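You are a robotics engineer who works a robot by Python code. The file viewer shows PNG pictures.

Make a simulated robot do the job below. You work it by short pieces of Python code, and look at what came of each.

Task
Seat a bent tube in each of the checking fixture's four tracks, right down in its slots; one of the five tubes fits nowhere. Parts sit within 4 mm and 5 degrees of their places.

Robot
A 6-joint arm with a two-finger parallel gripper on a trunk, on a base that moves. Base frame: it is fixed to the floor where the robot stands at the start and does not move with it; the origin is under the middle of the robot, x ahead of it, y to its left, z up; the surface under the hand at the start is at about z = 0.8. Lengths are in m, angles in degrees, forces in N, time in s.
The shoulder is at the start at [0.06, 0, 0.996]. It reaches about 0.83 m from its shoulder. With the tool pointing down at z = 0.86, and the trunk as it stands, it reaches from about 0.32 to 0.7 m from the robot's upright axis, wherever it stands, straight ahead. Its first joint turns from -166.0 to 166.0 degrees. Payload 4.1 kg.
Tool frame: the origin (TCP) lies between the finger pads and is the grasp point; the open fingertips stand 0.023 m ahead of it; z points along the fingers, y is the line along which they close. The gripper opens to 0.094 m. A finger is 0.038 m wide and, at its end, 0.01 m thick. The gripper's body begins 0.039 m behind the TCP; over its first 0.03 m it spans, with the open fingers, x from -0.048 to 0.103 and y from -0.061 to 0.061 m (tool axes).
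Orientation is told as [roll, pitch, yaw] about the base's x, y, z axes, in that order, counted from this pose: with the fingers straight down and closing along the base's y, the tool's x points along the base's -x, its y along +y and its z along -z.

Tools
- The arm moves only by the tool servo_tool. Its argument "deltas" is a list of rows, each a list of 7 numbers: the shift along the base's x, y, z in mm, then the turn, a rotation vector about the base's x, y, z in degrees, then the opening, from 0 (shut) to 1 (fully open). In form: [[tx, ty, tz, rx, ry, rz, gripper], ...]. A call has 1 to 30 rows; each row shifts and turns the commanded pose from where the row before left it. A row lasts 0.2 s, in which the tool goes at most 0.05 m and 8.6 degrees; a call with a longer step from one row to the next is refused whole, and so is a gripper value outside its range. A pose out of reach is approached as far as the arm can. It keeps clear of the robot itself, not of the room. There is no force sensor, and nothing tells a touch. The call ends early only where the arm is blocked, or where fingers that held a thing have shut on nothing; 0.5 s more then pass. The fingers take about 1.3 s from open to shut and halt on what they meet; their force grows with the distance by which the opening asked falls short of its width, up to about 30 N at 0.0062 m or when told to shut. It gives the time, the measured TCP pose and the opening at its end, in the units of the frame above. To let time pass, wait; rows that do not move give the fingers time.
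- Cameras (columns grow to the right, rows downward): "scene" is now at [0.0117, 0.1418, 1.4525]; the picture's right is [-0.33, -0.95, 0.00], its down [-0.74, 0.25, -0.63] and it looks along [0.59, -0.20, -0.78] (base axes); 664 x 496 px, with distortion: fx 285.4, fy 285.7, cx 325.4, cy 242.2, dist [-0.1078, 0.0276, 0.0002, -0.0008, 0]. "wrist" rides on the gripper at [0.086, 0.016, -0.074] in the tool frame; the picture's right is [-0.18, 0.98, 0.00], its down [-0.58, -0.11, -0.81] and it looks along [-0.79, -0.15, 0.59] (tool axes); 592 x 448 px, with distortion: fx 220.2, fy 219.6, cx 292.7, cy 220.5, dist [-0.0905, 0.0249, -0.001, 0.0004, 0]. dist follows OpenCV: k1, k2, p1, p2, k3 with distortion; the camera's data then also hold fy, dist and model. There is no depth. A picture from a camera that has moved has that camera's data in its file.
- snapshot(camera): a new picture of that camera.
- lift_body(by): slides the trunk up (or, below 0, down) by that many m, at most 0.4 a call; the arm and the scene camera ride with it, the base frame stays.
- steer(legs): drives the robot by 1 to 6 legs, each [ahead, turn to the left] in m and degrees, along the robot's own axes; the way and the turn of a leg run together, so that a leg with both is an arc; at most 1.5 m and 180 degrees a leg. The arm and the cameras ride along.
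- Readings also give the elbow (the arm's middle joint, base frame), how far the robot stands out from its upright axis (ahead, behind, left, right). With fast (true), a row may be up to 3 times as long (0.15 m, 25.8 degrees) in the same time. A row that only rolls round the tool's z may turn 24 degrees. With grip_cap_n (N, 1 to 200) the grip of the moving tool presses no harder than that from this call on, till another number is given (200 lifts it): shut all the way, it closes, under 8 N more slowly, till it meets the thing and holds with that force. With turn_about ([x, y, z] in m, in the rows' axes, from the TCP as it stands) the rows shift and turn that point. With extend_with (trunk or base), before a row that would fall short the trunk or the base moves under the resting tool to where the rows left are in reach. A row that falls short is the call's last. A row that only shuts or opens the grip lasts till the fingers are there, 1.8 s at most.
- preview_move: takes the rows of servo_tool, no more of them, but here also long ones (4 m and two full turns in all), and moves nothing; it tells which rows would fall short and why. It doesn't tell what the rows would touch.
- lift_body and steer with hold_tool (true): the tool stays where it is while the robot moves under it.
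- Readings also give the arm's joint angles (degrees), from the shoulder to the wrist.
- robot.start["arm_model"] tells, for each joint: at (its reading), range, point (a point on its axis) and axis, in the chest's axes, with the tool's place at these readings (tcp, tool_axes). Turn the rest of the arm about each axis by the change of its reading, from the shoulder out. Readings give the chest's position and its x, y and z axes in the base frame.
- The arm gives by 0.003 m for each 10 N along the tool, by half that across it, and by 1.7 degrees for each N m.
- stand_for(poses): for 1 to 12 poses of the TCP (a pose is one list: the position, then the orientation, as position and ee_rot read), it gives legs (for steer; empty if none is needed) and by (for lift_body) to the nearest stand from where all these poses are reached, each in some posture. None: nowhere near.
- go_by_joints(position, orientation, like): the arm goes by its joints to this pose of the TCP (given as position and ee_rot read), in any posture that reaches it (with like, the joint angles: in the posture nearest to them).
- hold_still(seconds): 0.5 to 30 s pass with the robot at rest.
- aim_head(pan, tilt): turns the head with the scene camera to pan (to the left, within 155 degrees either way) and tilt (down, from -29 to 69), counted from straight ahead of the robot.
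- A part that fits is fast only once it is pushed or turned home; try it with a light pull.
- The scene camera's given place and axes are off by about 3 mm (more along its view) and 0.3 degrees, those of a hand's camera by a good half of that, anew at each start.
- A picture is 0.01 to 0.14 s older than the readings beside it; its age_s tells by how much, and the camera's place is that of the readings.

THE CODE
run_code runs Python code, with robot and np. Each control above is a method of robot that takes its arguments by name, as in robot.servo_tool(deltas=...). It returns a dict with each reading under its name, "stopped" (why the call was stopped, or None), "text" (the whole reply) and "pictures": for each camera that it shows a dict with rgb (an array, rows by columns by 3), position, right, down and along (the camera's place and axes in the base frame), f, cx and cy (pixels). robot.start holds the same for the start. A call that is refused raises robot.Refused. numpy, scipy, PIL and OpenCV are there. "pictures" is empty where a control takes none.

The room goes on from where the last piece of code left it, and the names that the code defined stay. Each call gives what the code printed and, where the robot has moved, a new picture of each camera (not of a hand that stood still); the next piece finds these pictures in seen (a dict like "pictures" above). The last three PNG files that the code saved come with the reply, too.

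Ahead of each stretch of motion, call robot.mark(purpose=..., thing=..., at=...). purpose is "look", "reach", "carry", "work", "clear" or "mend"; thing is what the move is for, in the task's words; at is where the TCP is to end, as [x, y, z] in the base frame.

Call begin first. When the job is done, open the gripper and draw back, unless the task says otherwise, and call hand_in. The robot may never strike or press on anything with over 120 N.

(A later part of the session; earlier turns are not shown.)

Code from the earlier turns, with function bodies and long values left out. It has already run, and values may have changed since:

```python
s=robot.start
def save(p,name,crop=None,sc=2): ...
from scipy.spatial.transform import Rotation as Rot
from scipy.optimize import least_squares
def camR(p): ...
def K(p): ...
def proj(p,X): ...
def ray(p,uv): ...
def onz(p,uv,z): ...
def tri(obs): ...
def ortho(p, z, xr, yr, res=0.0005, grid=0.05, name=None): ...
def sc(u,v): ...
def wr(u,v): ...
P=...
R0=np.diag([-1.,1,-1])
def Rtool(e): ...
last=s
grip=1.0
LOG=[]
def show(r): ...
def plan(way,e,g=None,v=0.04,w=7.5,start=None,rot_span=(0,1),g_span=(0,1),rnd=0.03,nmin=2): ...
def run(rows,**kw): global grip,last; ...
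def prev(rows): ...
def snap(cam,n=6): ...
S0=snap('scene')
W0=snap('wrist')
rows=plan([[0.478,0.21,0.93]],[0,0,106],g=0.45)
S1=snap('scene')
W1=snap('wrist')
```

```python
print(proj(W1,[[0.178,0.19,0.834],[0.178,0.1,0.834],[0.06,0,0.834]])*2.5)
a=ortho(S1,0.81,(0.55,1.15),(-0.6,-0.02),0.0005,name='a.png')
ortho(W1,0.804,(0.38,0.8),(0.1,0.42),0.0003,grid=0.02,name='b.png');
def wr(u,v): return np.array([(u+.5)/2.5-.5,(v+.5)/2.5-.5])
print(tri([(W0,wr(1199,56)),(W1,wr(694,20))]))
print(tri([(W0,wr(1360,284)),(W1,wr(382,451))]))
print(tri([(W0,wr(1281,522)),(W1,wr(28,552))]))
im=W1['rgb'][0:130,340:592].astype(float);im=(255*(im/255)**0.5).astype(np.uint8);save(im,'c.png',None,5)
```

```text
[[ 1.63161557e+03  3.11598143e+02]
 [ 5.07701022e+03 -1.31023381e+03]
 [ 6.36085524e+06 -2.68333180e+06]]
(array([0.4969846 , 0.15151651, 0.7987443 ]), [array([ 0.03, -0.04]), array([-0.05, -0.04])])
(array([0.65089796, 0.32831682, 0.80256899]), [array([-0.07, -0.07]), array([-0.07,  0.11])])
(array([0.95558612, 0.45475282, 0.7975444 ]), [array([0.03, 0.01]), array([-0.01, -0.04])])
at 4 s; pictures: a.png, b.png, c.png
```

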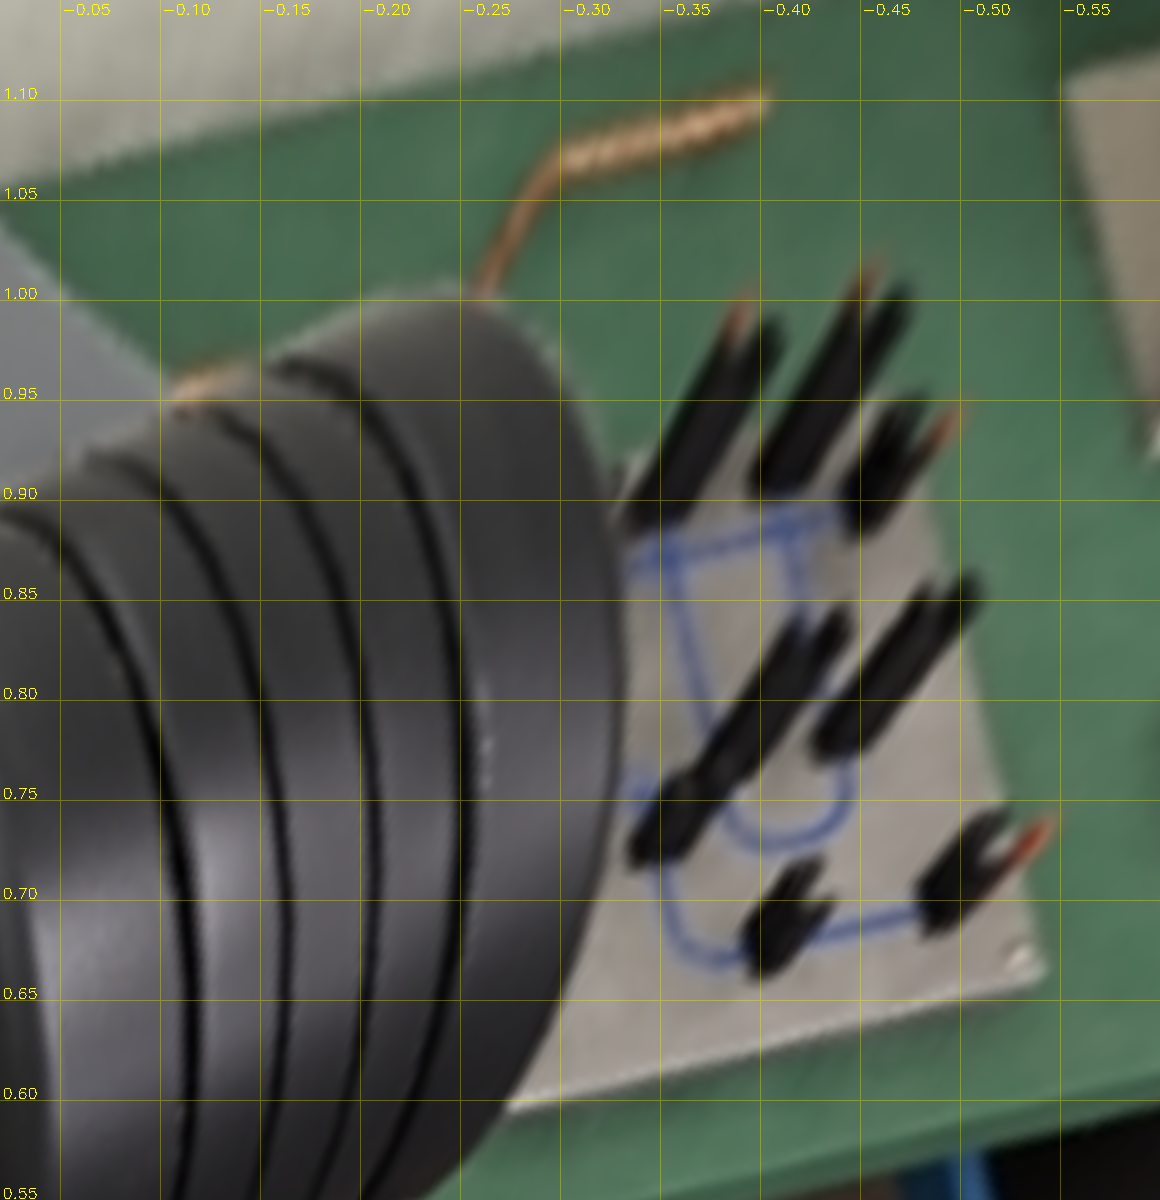

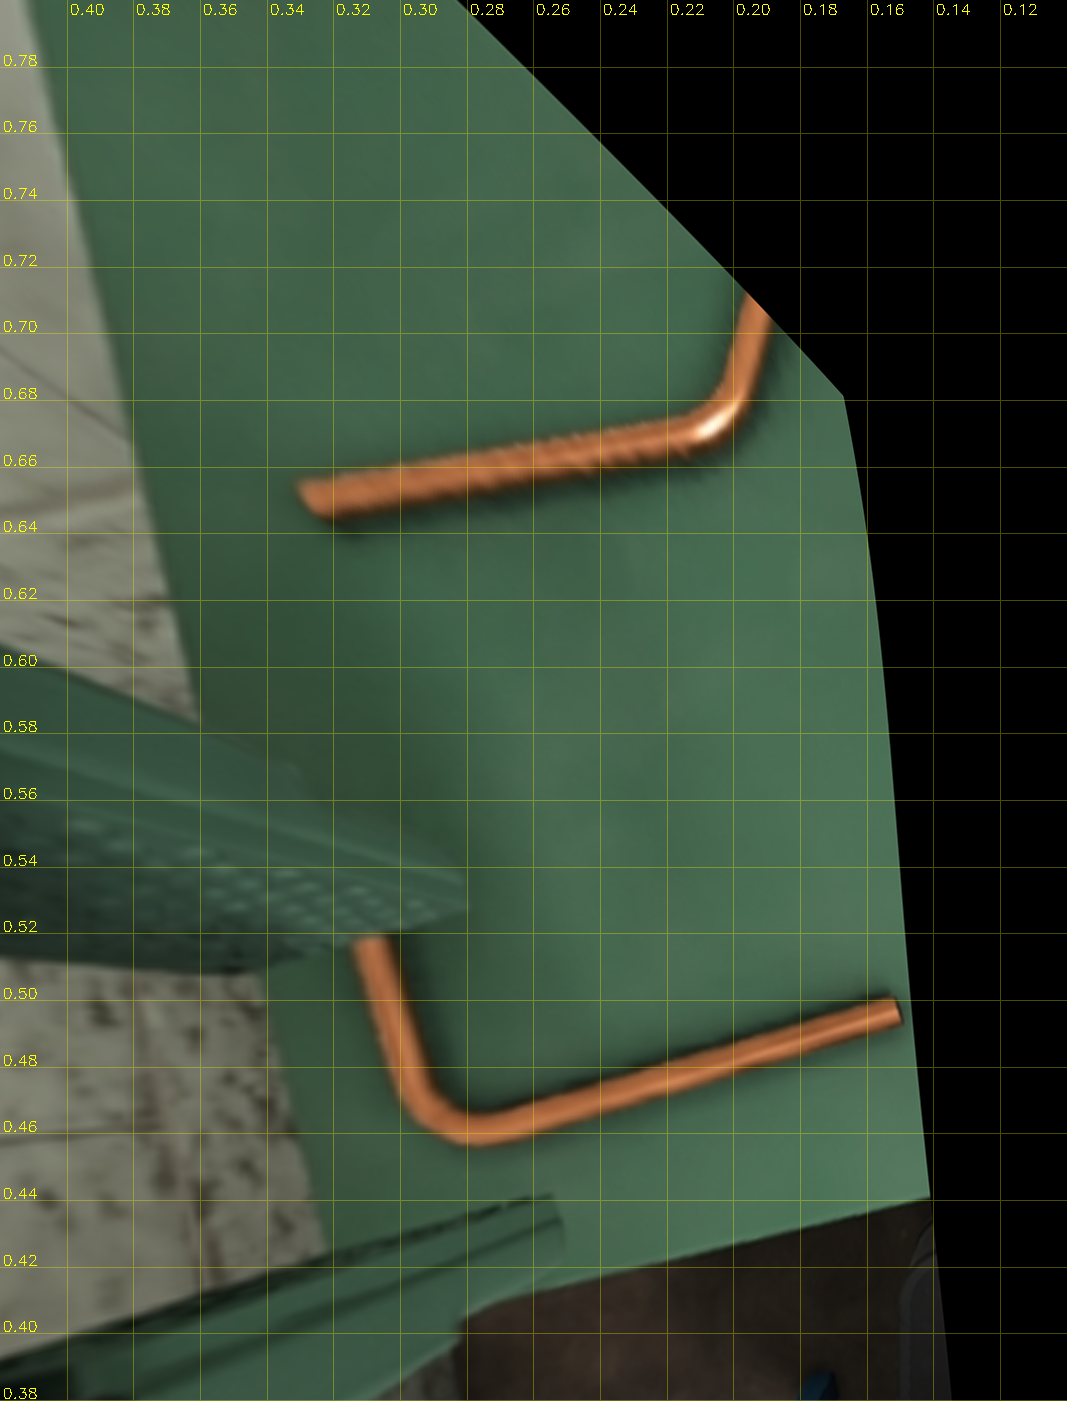

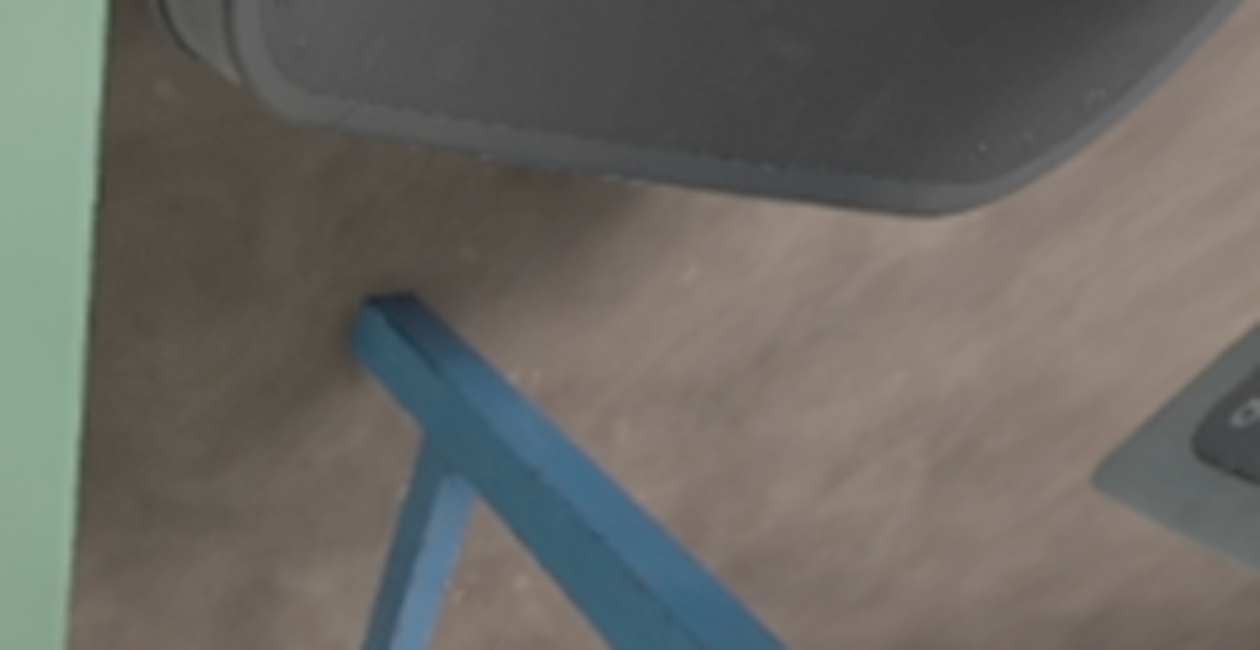

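```python
from scipy.ndimage import map_coordinates
def copper(p):
    im=p['rgb'].astype(float); return (im[...,0]-im[...,1])/(im[...,0]+im[...,1]+20)
def edges(p,a,b,n=20,r=0.004,search=2.5,thr=-0.03,F=None):
    F=copper(p) if F is None else F
    a=np.array(a,float);b=np.array(b,float);d=(b-a)/np.linalg.norm(b-a);out=[]
    for t in np.linspace(0,1,n):
        X=a+(b-a)*t;nn=np.cross(d,X-p['position']);nn/=np.linalg.norm(nn)
        ss=np.linspace(-search*r,search*r,161);uv=proj(p,X+ss[:,None]*nn)
        if uv.min()<1 or uv[:,0].max()>F.shape[1]-2 or uv[:,1].max()>F.shape[0]-2: continue
        f=map_coordinates(F,[uv[:,1],uv[:,0]],order=1)-thr
        idx=np.where(f>0)[0]
        if len(idx)<10 or idx[0]==0 or idx[-1]==160: continue
        out.append((uv[idx[0]]*.5+uv[idx[0]-1]*.5,uv[idx[-1]]*.5+uv[idx[-1]+1]*.5))
    return np.array(out)
def axis_on_z(p,E,z):
    d0=ray(p,E[:,0]);d1=ray(p,E[:,1]);m=d0+d1;o=p['position'];X=o+m*((z-o[2])/m[:,2])[:,None]
    c=X.mean(0);d=np.linalg.svd(X-c)[2][0];d*=np.sign(d@(X[-1]-X[0]))
    def dist(D): n=np.cross(D,d);n/=np.linalg.norm(n,axis=1,keepdims=True);return n@(c-o)
    dia=np.abs(dist(d0)-dist(d1))
    return c,d,np.degrees(np.arctan2(d[1],d[0])),np.median(dia),np.std(np.cross(X-c,d)[:,2])
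E1=edges(W1,[0.496,0.156,0.804],[0.463,0.266,0.804])
c,d,yaw,dia,sd=axis_on_z(W1,E1,0.804);print(c,yaw,dia,sd)
end=onz(W1,[wr(694,20)],0.804)[0];end=c+d*((end-c)@d);print(end)
gA=end+d*0.065;print(gA)
robot.mark(purpose='reach',thing='bent tube (near L)',at=[gA[0],gA[1],0.824])
run(plan([[gA[0],gA[1],0.855]],[0,0,yaw],g=0.32,v=0.03))
W2=snap('wrist');save(W2,'a.png',(150,0,450,260),4)
E2=edges(W2,[0.496,0.156,0.804],[0.48,0.21,0.804])
for z in (0.798,0.801,0.804,0.807):
    print(z,axis_on_z(W1,E1,z),axis_on_z(W2,E2,z))
```

```text
[0.47928892 0.21092919 0.804     ] 106.58622228443622 0.011307028794694899 7.266565377058053e-05
[0.4971586  0.15093387 0.804     ]
[0.47860383 0.2132293  0.804     ]
{'time': 5.3, 'position': [0.4783, 0.2127, 0.8554], 'ee_rot': [0.0, -0.1, 106.8], 'width': 0.0291, 'joint angles': [-27.0, 33.1, 0.0, 100.4, 0.2, 46.4, -79.9], 'robot x, y, heading': [-0.0003, -0.0025, -0.1], 'chest position': [-0.0005, 0.0002, 0.9948], 'stopped': None}
0.798 (array([0.47903239, 0.21355469, 0.798     ]), array([-0.28545791,  0.95839125, -0.        ]), np.float64(106.58622228443622), np.float64(0.01164388168828065), np.float64(7.483046967238749e-05)) (array([0.48614644, 0.18507641, 0.798     ]), array([-0.28278576,  0.9591831 , -0.        ]), np.float64(106.42653837373693), np.float64(0.01096596630848668), np.float64(4.261345401223417e-05))
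0.801 (array([0.47916065, 0.21224194, 0.801     ]), array([-2.85457915e-01,  9.58391245e-01,  1.23114787e-29]), np.float64(106.58622228443622), np.float64(0.01147545524148778), np.float64(7.374806172148288e-05)) (array([0.4861906 , 0.18372276, 0.801     ]), array([-2.82785764e-01,  9.59183096e-01, -9.59469386e-29]), np.float64(106.42653837373693), np.float64(0.01071805448538601), np.float64(4.16500752478263e-05))
0.804 (array([0.47928892, 0.21092919, 0.804     ]), array([-0.28545791,  0.95839125, -0.        ]), np.float64(106.58622228443622), np.float64(0.011307028794694899), np.float64(7.266565377058053e-05)) (array([0.48623477, 0.18236911, 0.804     ]), array([-0.28278576,  0.9591831 , -0.        ]), np.float64(106.42653837373693), np.float64(0.010470142662285322), np.float64(4.068669648342755e-05))
0.807 (array([0.47941719, 0.20961644, 0.807     ]), array([-2.85457915e-01,  9.58391245e-01, -1.26035244e-29]), np.float64(106.58622228443623), np.float64(0.01113860234790202), np.float64(7.158324581968467e-05)) (array([0.48627893, 0.18101546, 0.807     ]), array([-2.82785764e-01,  9.59183096e-01,  4.33509991e-29]), np.float64(106.42653837373693), np.float64(0.010222230839184632), np.float64(3.97233177190191e-05))
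at 5 s; pictures: scene, wrist, a.png
```

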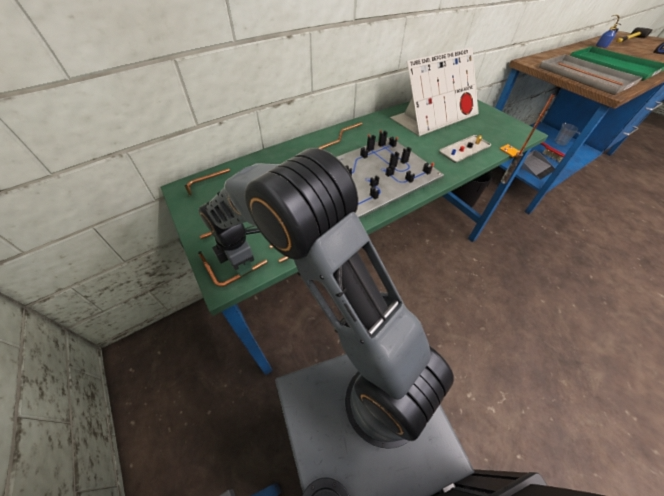

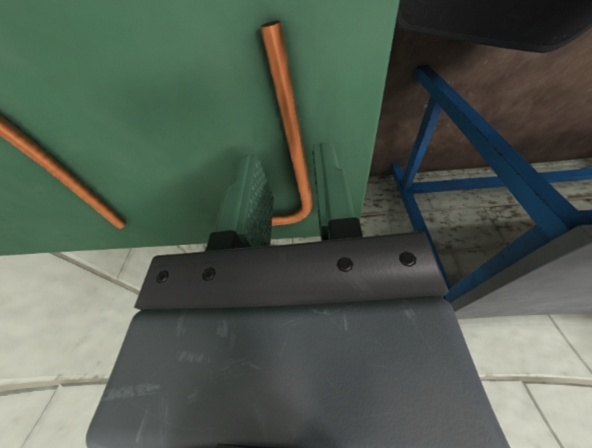

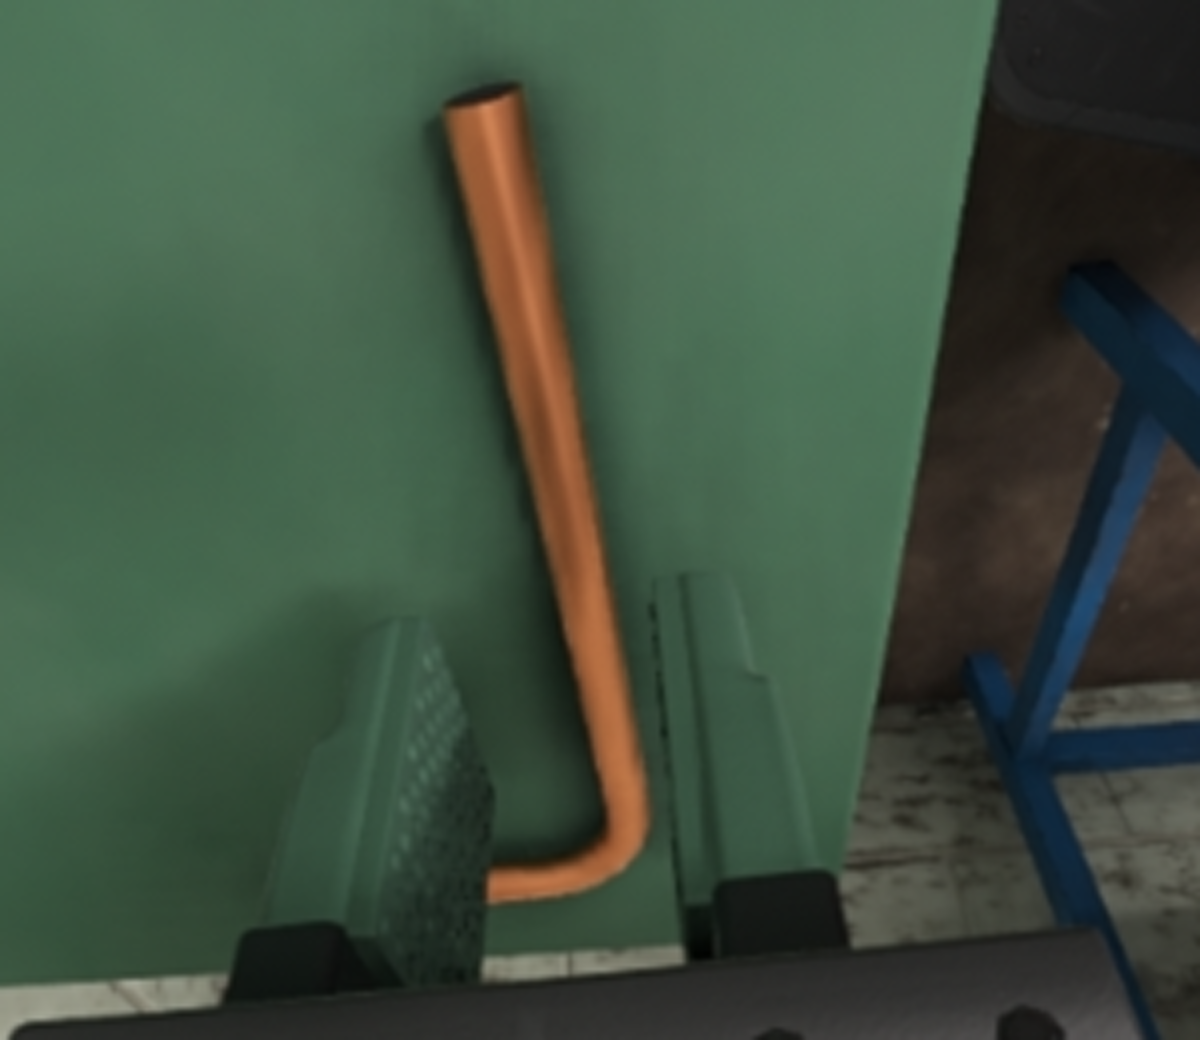

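```python
S2=snap('scene')
def edges(p,a,b,n=20,r=0.004,search=2.5,frac=0.4):
    im=p['rgb'].astype(float);F=im[...,0]-im[...,1]
    a=np.array(a,float);b=np.array(b,float);d=(b-a)/np.linalg.norm(b-a);out=[]
    for t in np.linspace(0,1,n):
        X=a+(b-a)*t;nn=np.cross(d,X-p['position']);nn/=np.linalg.norm(nn)
        ss=np.linspace(-search*r,search*r,241);uv=proj(p,X+ss[:,None]*nn)
        if uv.min()<1 or uv[:,0].max()>F.shape[1]-2 or uv[:,1].max()>F.shape[0]-2: continue
        f=map_coordinates(F,[uv[:,1],uv[:,0]],order=1)
        if f.max()<25: continue
        lo=max(f.min(),-10);f=f-(lo+frac*(f.max()-lo))
        idx=np.where(f>0)[0]
        if len(idx)<10 or idx[0]==0 or idx[-1]==240: continue
        out.append((uv[idx[0]]*.5+uv[idx[0]-1]*.5,uv[idx[-1]]*.5+uv[idx[-1]+1]*.5))
    return np.array(out)
np.set_printoptions(precision=4,suppress=True,linewidth=160)
for nm,a,b,views in [('A',[0.496,0.156,0.804],[0.463,0.266,0.804],(W1,W2)),('B',[0.652,0.32,0.804],[0.668,0.22,0.804],(W0,W1,W2))]:
    for z in (0.800,0.804,0.808):
        for p in views:
            c,d,yw,dia,sd=axis_on_z(p,edges(p,a,b),z);X=c+d*((a[1]+b[1])/2-c[1])/d[1]
            print(nm,z,X,round(yw,2),round(dia*1000,2),round(sd*1000,2))
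def cr(u,v,x0,y0,k): return np.array([x0+(u+.5)/k-.5,y0+(v+.5)/k-.5])
print(tri([(W1,wr(694,20)),(W2,cr(483,96,150,0,4)),(W0,wr(1199,56))]))
print(onz(W2,[cr(483,96,150,0,4)],0.804))
for z in (0.8,0.804,0.808):
    print(z,[axis_on_z(p,edges(p,[0.478,0.297,0.804],[0.488,0.30,0.804],search=4),z)[0] for p in (W1,W2)])
ortho(S2,0.81,(0.55,1.15),(-0.6,-0.02),0.0005,name='a.png');
```

```text
A 0.8 [0.4795 0.211  0.8   ] 106.61 9.09 0.09
A 0.8 [0.4782 0.211  0.8   ] 106.41 9.22 0.07
A 0.804 [0.4792 0.211  0.804 ] 106.61 8.91 0.09
A 0.804 [0.4778 0.211  0.804 ] 106.41 8.94 0.06
A 0.808 [0.4788 0.211  0.808 ] 106.61 8.74 0.09
A 0.808 [0.4773 0.211  0.808 ] 106.41 8.65 0.06
B 0.8 [0.6605 0.27   0.8   ] -80.23 9.22 0.14
B 0.8 [0.6635 0.27   0.8   ] -80.02 8.52 0.1
B 0.8 [0.6665 0.27   0.8   ] -80.21 8.19 0.14
B 0.804 [0.657 0.27  0.804] -80.23 9.13 0.13
B 0.804 [0.6596 0.27   0.804 ] -80.02 8.36 0.1
B 0.804 [0.6603 0.27   0.804 ] -80.21 7.93 0.14
B 0.808 [0.6534 0.27   0.808 ] -80.23 9.03 0.13
B 0.808 [0.6557 0.27   0.808 ] -80.02 8.19 0.1
B 0.808 [0.654 0.27  0.808] -80.21 7.68 0.13
(array([0.4965, 0.1506, 0.8   ]), [array([ 0.61, -1.27]), array([-1.2 ,  1.86]), array([ 0.01, -0.14])])
[[0.4957 0.1491 0.804 ]]
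0.8 [array([0.4829, 0.3019, 0.8   ]), array([0.4827, 0.3047, 0.8   ])]
0.804 [array([0.483 , 0.2984, 0.804 ]), array([0.4829, 0.2992, 0.804 ])]
0.808 [array([0.4831, 0.2949, 0.808 ]), array([0.4831, 0.2937, 0.808 ])]
at 5 s; pictures: a.png
```

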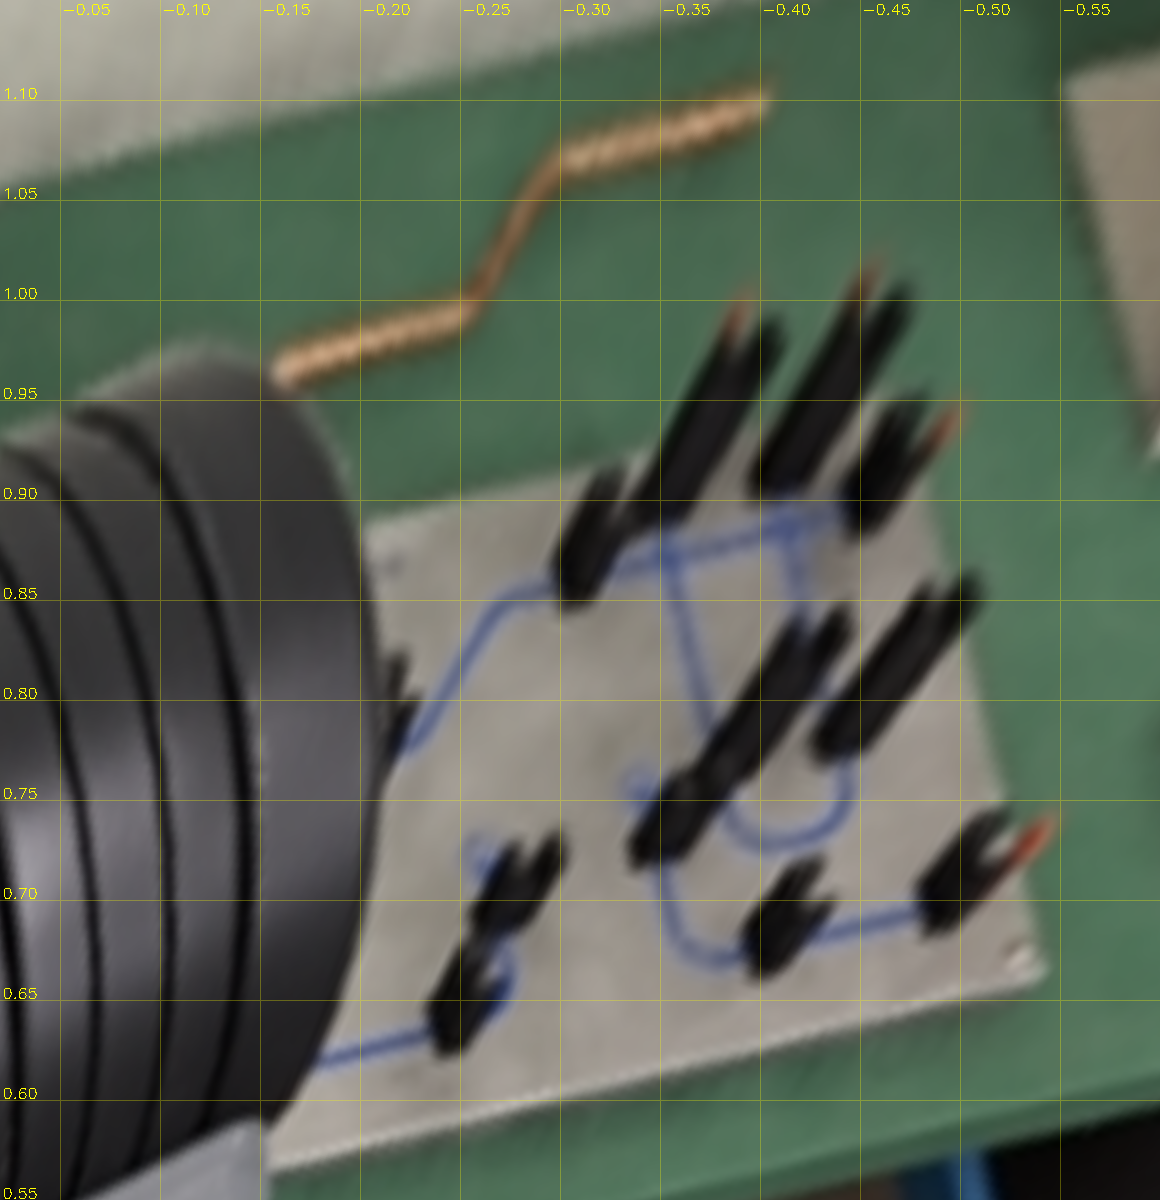

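```python
robot.mark(purpose='reach',thing='bent tube (near L)',at=[0.4772,0.2125,0.8235])
run(plan([[0.4772,0.2125,0.8235]],[0,0,106.5],g=0.27,v=0.015))
W3=snap('wrist')
run([[0,0,0,0,0,0,0]])
W4=snap('wrist');save(np.hstack([W3['rgb'][0:260,180:400],W4['rgb'][0:260,180:400]]),'a.png',None,3.5)
```

```text
{'time': 6.4, 'position': [0.4777, 0.2125, 0.8232], 'ee_rot': [0.1, -0.2, 106.2], 'width': 0.026, 'joint angles': [-27.0, 36.6, 0.0, 101.0, 0.2, 42.5, -79.4], 'robot x, y, heading': [-0.0003, -0.0025, -0.1], 'chest position': [-0.0006, 0.0002, 0.9948], 'stopped': None}
{'time': 7.4, 'position': [0.4777, 0.2127, 0.8231], 'ee_rot': [0.1, -0.2, 106.2], 'width': 0.0083, 'joint angles': [-27.0, 36.6, 0.0, 101.0, 0.1, 42.4, -79.3], 'robot x, y, heading': [-0.0003, -0.0025, -0.1], 'chest position': [-0.0005, 0.0002, 0.9948], 'stopped': None}
at 7 s; pictures: scene, wrist, a.png
```

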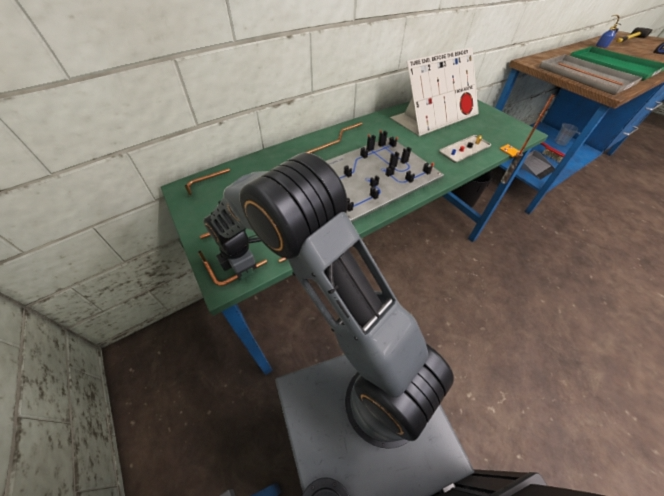

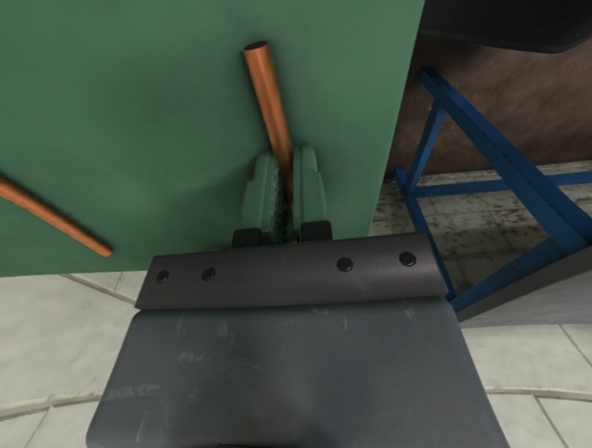

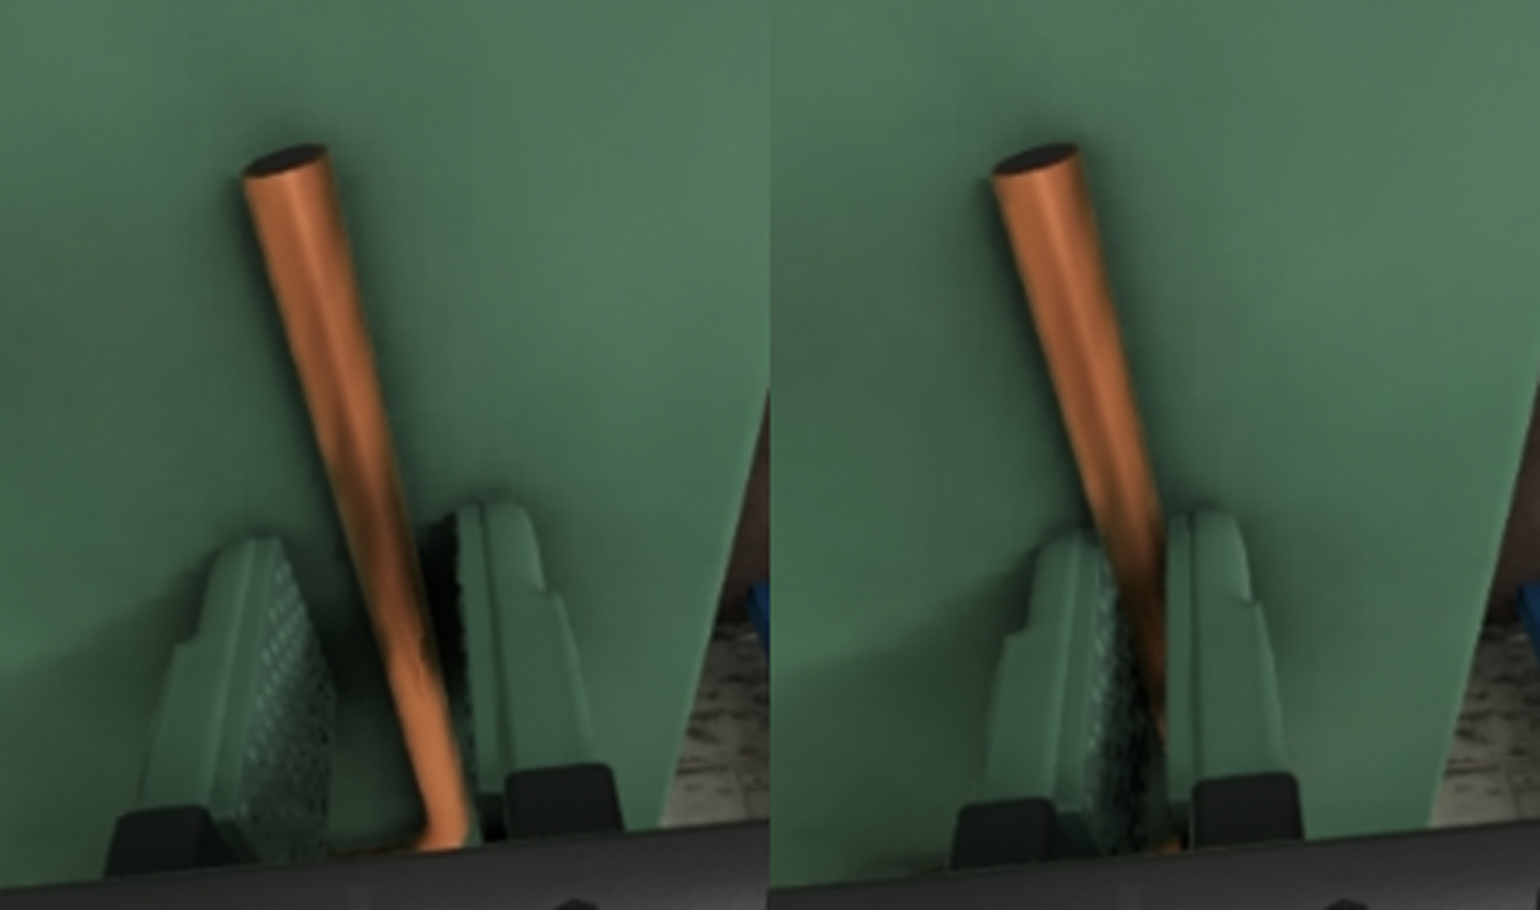

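```python
print('leg foot',onz(W1,[cr(355,335,340,0,5),cr(368,298,340,0,5),cr(415,293,340,0,5)],0),onz(S0,[cr(597,745,80,240,3),cr(588,732,80,240,3),cr(603,755,80,240,3)],0))
print('bench corner',tri([(W1,wr(1398,505)),(S0,cr(447,750,80,240,3))]))
print('table leg',onz(S0,[cr(557,402,80,240,3),cr(576,394,80,240,3)],0))
for z in (0.2,0.3,0.35):
    print(z,onz(W1,[cr(232,5,340,0,5),cr(250,85,340,0,5),cr(310,122,340,0,5),cr(600,177,340,0,5),cr(940,215,340,0,5),cr(1020,190,340,0,5),cr(1245,5,340,0,5)],z)[:,:2].round(3).tolist())
print('floor thing',onz(W1,[cr(1093,480,340,0,5)],0))
Wg=dict(W1);Wg['rgb']=(255*(W1['rgb']/255.)**0.5).astype(np.uint8)
ortho(Wg,0.0,(-0.9,0.6),(-0.1,1.0),0.0015,grid=0.1,name='a.png');
```

```text
leg foot [[-0.0138  0.3852  0.    ]
 [-0.0111  0.3588  0.    ]
 [-0.0469  0.3506  0.    ]] [[-0.0253  0.3531  0.    ]
 [-0.0075  0.3612  0.    ]
 [-0.0386  0.3482  0.    ]]
bench corner (array([0.0212, 0.3325, 0.7778]), [array([ 1.47, -1.05]), array([-1.21,  0.02])])
table leg [[0.4362 0.3044 0.    ]
 [0.439  0.2721 0.    ]]
0.2 [[0.232, 0.19], [0.208, 0.221], [0.167, 0.232], [-0.018, 0.236], [-0.237, 0.233], [-0.272, 0.22], [-0.301, 0.155]]
0.3 [[0.264, 0.182], [0.243, 0.209], [0.206, 0.219], [0.045, 0.222], [-0.147, 0.219], [-0.177, 0.208], [-0.203, 0.151]]
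0.35 [[0.28, 0.178], [0.26, 0.203], [0.226, 0.212], [0.076, 0.215], [-0.102, 0.212], [-0.13, 0.202], [-0.154, 0.149]]
floor thing [[-0.744   0.4152  0.    ]]
at 7 s; pictures: a.png
```

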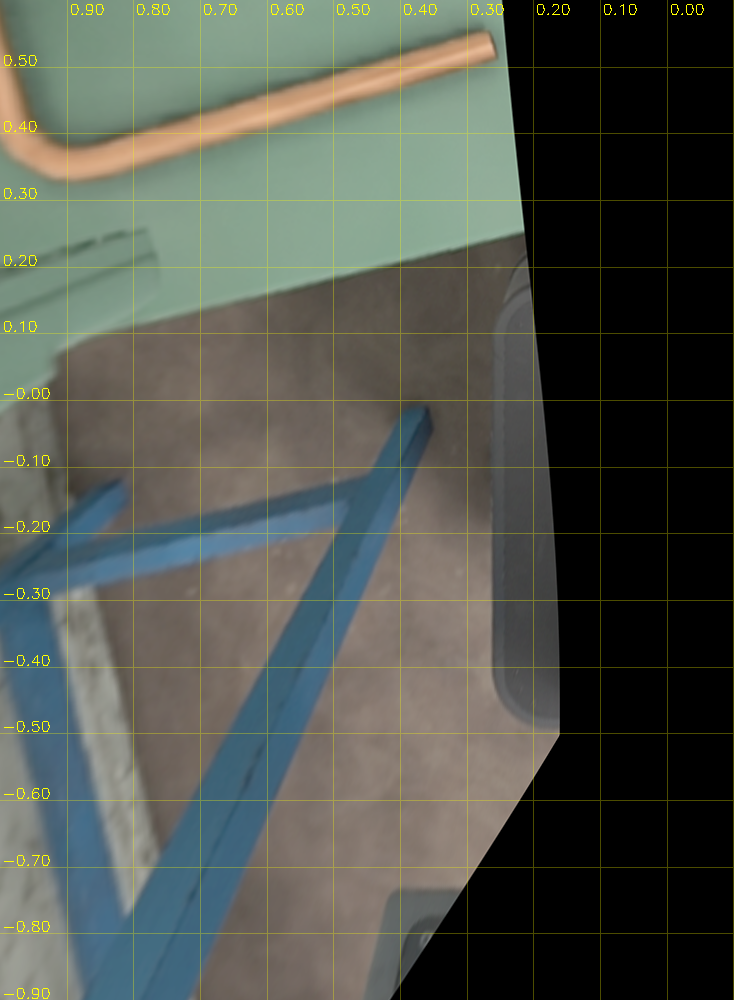

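```python
def pv(p,e=None):
    e=last['ee_rot'] if e is None else e
    d=(np.array(p)-last['position'])*1000
    rv=(Rot.from_euler('xyz',e,degrees=True)*Rot.from_euler('xyz',last['ee_rot'],degrees=True).inv()).as_rotvec(degrees=True)
    return robot.preview_move(deltas=[list(d)+list(rv)+[grip]])['text']
for z in (0.8235,0.7435,0.68):
    for r_ in (0.60,0.62,0.63,0.64,0.65,0.27,0.25,0.23):
        print(z,r_,pv([0.06+r_,0,z])[:230].replace('\n',' | '))
```

```text
0.8235 0.6 every row is in reach
0.8235 0.62 every row is in reach
0.8235 0.63 every row is in reach
0.8235 0.64 every row is in reach
0.8235 0.65 every row is in reach
0.8235 0.27 every row is in reach
0.8235 0.25 would fall short: row 1 (row 1: joint 3 at its end (1 is at the shoulder); short by 0.006 m and 0.0 degrees; the last pose is in reach with the trunk moved by -0.05 m; with extend_with the robot looks for a place from which the ro
0.8235 0.23 would fall short: row 1 (row 1: joint 3 at its end (1 is at the shoulder); short by 0.033 m and 0.0 degrees; the last pose is in reach with the trunk moved by -0.15 m; with extend_with the robot looks for a place from which the ro
0.7435 0.6 every row is in reach
0.7435 0.62 every row is in reach
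0.7435 0.63 every row is in reach
0.7435 0.64 every row is in reach
0.7435 0.65 every row is in reach
0.7435 0.27 every row is in reach
0.7435 0.25 every row is in reach
0.7435 0.23 would fall short: row 1 (row 1: joint 3 at its end (1 is at the shoulder); short by 0.02 m and 0.0 degrees; the last pose is in reach with the trunk moved by 0.05 m; with extend_with the robot looks for a place from which the rows
0.68 0.6 every row is in reach
0.68 0.62 every row is in reach
0.68 0.63 every row is in reach
0.68 0.64 would fall short: row 1 (row 1: the arm is stretched; short by 0.004 m and 0.0 degrees; another posture of the arm reaches the last pose; with extend_with the robot looks for a place from which the rows are in reach)
0.68 0.65 would fall short: row 1 (row 1: the arm is stretched; short by 0.018 m and 0.0 degrees; the last pose is in reach with the trunk moved by -0.1 m; with extend_with the robot looks for a place from which the rows are in reach)
0.68 0.27 every row is in reach
0.68 0.25 every row is in reach
0.68 0.23 every row is in reach
at 7 s; pictures: scene, wrist
```

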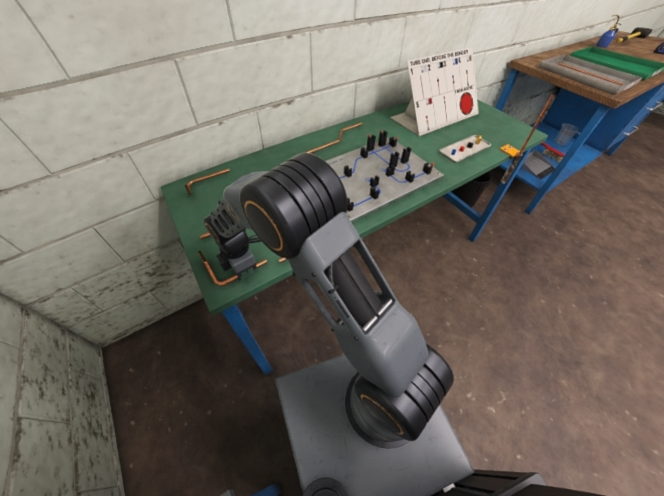

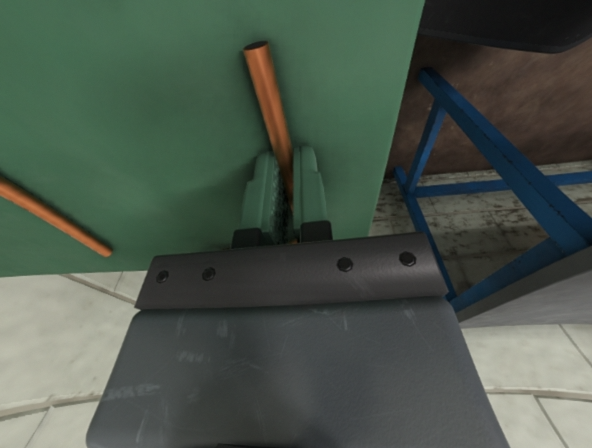

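```python
TH=np.radians(13.4);U=np.array([np.cos(TH),np.sin(TH),0]);V=np.array([-np.sin(TH),np.cos(TH),0]);Z=np.array([0,0,1.])
def uv2(u,v,z=0): return U*u+V*v+Z*z
def touv(X): X=np.asarray(X);return np.stack([X@U,X@V,X@Z],-1)
def sim(legs,st):
    x,y,h=st;h=np.radians(h);out=[]
    for a,t in legs:
        for i in range(50):
            h+=np.radians(t)/100;x+=a/50*np.cos(h);y+=a/50*np.sin(h);h+=np.radians(t)/100;out.append((x,y,np.degrees(h)))
    return np.array(out)
st=last['robot x, y, heading'];goal=uv2(0.25,-0.41)
def mk(q): return [[0.14*np.radians(q[0]),-q[0]],[q[1],0],[0.16*np.radians(q[0]+13.5),q[0]+13.5]]
q=least_squares(lambda q:sim(mk(q),st)[-1,:2]-goal[:2],[70,0.1]).x;legs=[[round(float(a),4),round(float(t),2)] for a,t in mk(q)];print(legs)
tr=sim(legs,st)
def corner_u(tr,c): h=np.radians(tr[:,2]);return ((tr[:,0]+c[0]*np.cos(h)-c[1]*np.sin(h))*U[0]+(tr[:,1]+c[0]*np.sin(h)+c[1]*np.cos(h))*U[1]).max()
print(corner_u(tr,(0.18,0.19)),corner_u(tr,(0.18,-0.11)))
robot.mark(purpose='carry',thing='bent tube (near L)',at=[0.681,-0.44,0.85])
last=robot.lift_body(by=0.08);show(last)
W5=snap('wrist');S5=snap('scene')
run(plan([[0.37,-0.17,1.0]],[0,0,90]))
W6=snap('wrist');S6=snap('scene')
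save(np.hstack([W4['rgb'][0:260,180:400],W5['rgb'][0:260,180:400],W6['rgb'][0:260,180:400]]),'a.png',None,2.5)
save(S5,'b.png',(170,190,300,310),8)
```

```text
[[0.2148, -87.92], [0.0532, 0.0], [0.2832, 101.42]]
0.4324320029098721 0.4299616403384406
{'time': 9.0, 'position': [0.4781, 0.2138, 0.9022], 'ee_rot': [0.1, -0.2, 106.2], 'width': 0.0083, 'joint angles': [-27.0, 36.7, 0.0, 100.9, 0.1, 42.5, -79.3], 'robot x, y, heading': [-0.0003, -0.0025, -0.1], 'chest position': [0.0, 0.0006, 1.0755], 'stopped': None}
{'time': 11.9, 'position': [0.3685, -0.1717, 1.0006], 'ee_rot': [-0.1, 0.3, 90.2], 'width': 0.0083, 'joint angles': [29.0, 8.3, 0.0, 124.5, -0.3, 47.0, -118.9], 'robot x, y, heading': [-0.0003, -0.0025, -0.1], 'chest position': [0.0, 0.0005, 1.0755], 'stopped': None}
at 12 s; pictures: scene, wrist, a.png, b.png
```

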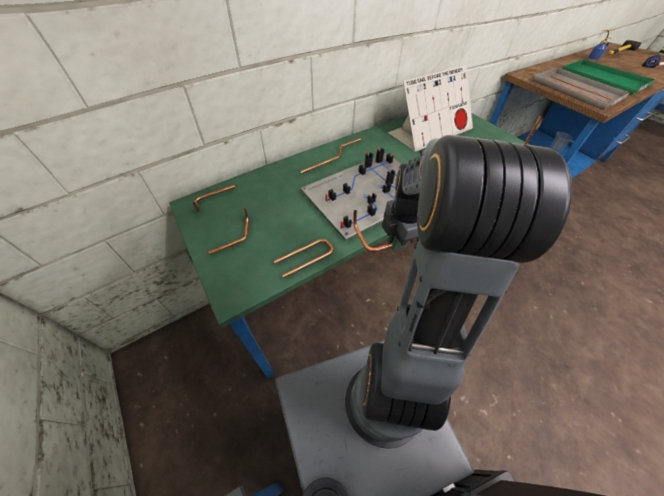

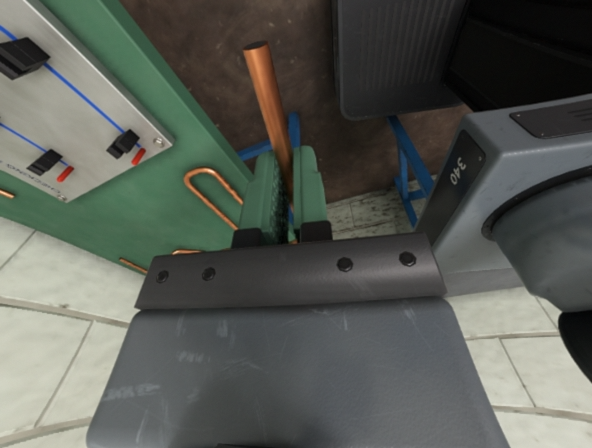

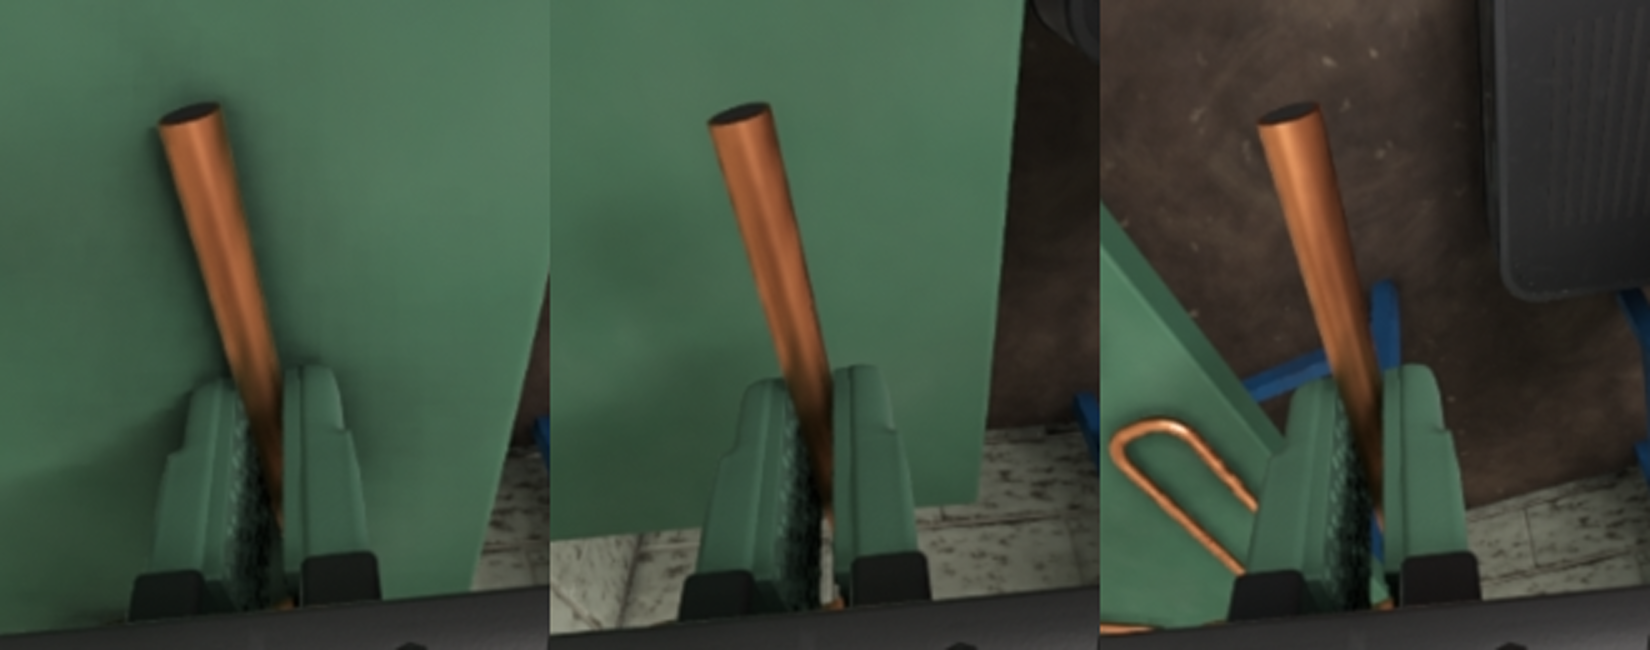

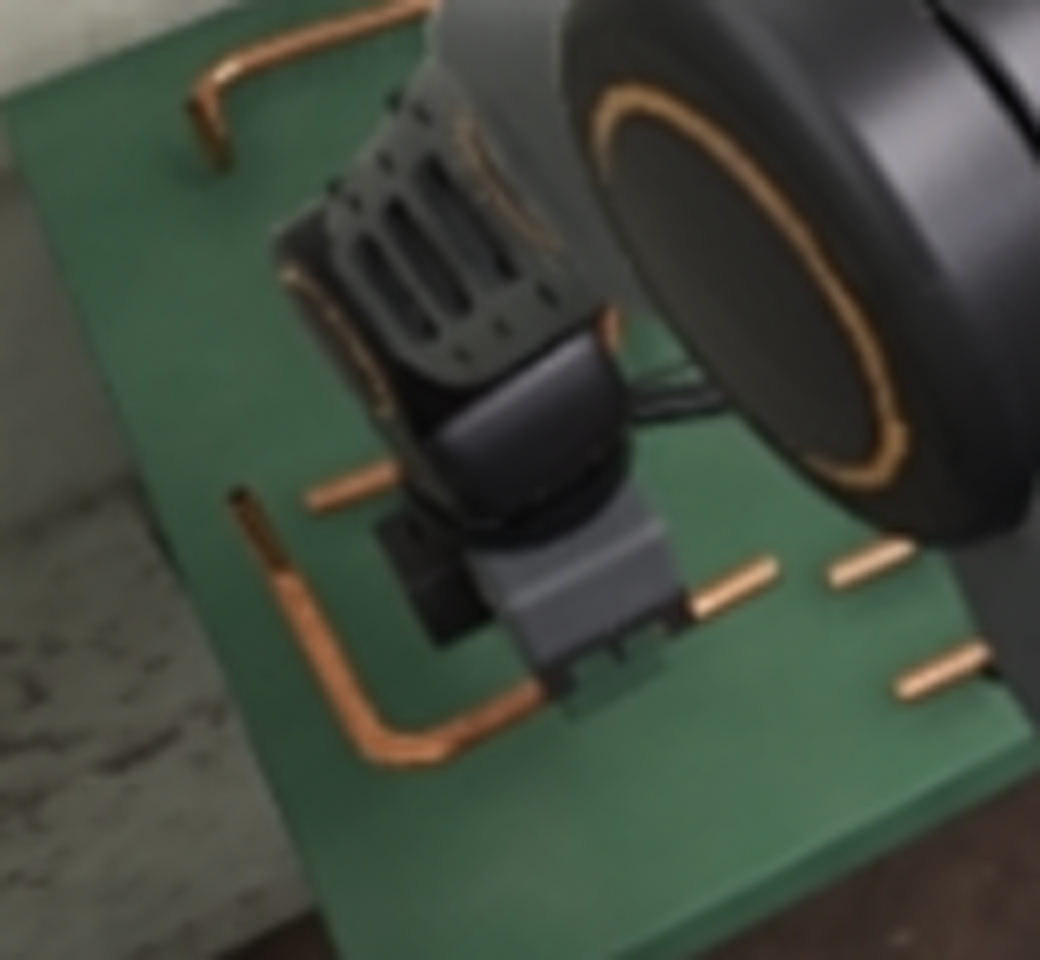

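```python
def gam(p,g=0.6): q=dict(p);q['rgb']=(255*(p['rgb']/255.)**g).astype(np.uint8);return q
save(gam(W6,0.5),'a.png',(320,0,592,300),4)
save(gam(W6),'b.png',(0,0,200,220),5)
def onpl(p,uv,n,dv):
    d=ray(p,uv);o=p['position'];n=np.array(n,float);return o+d*((dv-o@n)/(d@n))[:,None]
print(onpl(W6,[(465,115),(497,155),(416,232),(443,272)],[1,0,0],0.18))
print(onpl(W6,[(465,115),(497,155),(591,96),(445,75),(470,0),(520,107)],[0,1,0],-0.105))
```

```text
[[ 0.18   -0.1062  0.8363]
 [ 0.18   -0.1021  0.905 ]
 [ 0.18    0.1282  0.8443]
 [ 0.18    0.0889  0.9447]]
[[ 0.1786 -0.105   0.8344]
 [ 0.1832 -0.105   0.9082]
 [ 0.0567 -0.105   0.837 ]
 [ 0.1549 -0.105   0.7242]
 [-0.0567 -0.105   0.3485]
 [ 0.1188 -0.105   0.834 ]]
at 12 s; pictures: a.png, b.png
```

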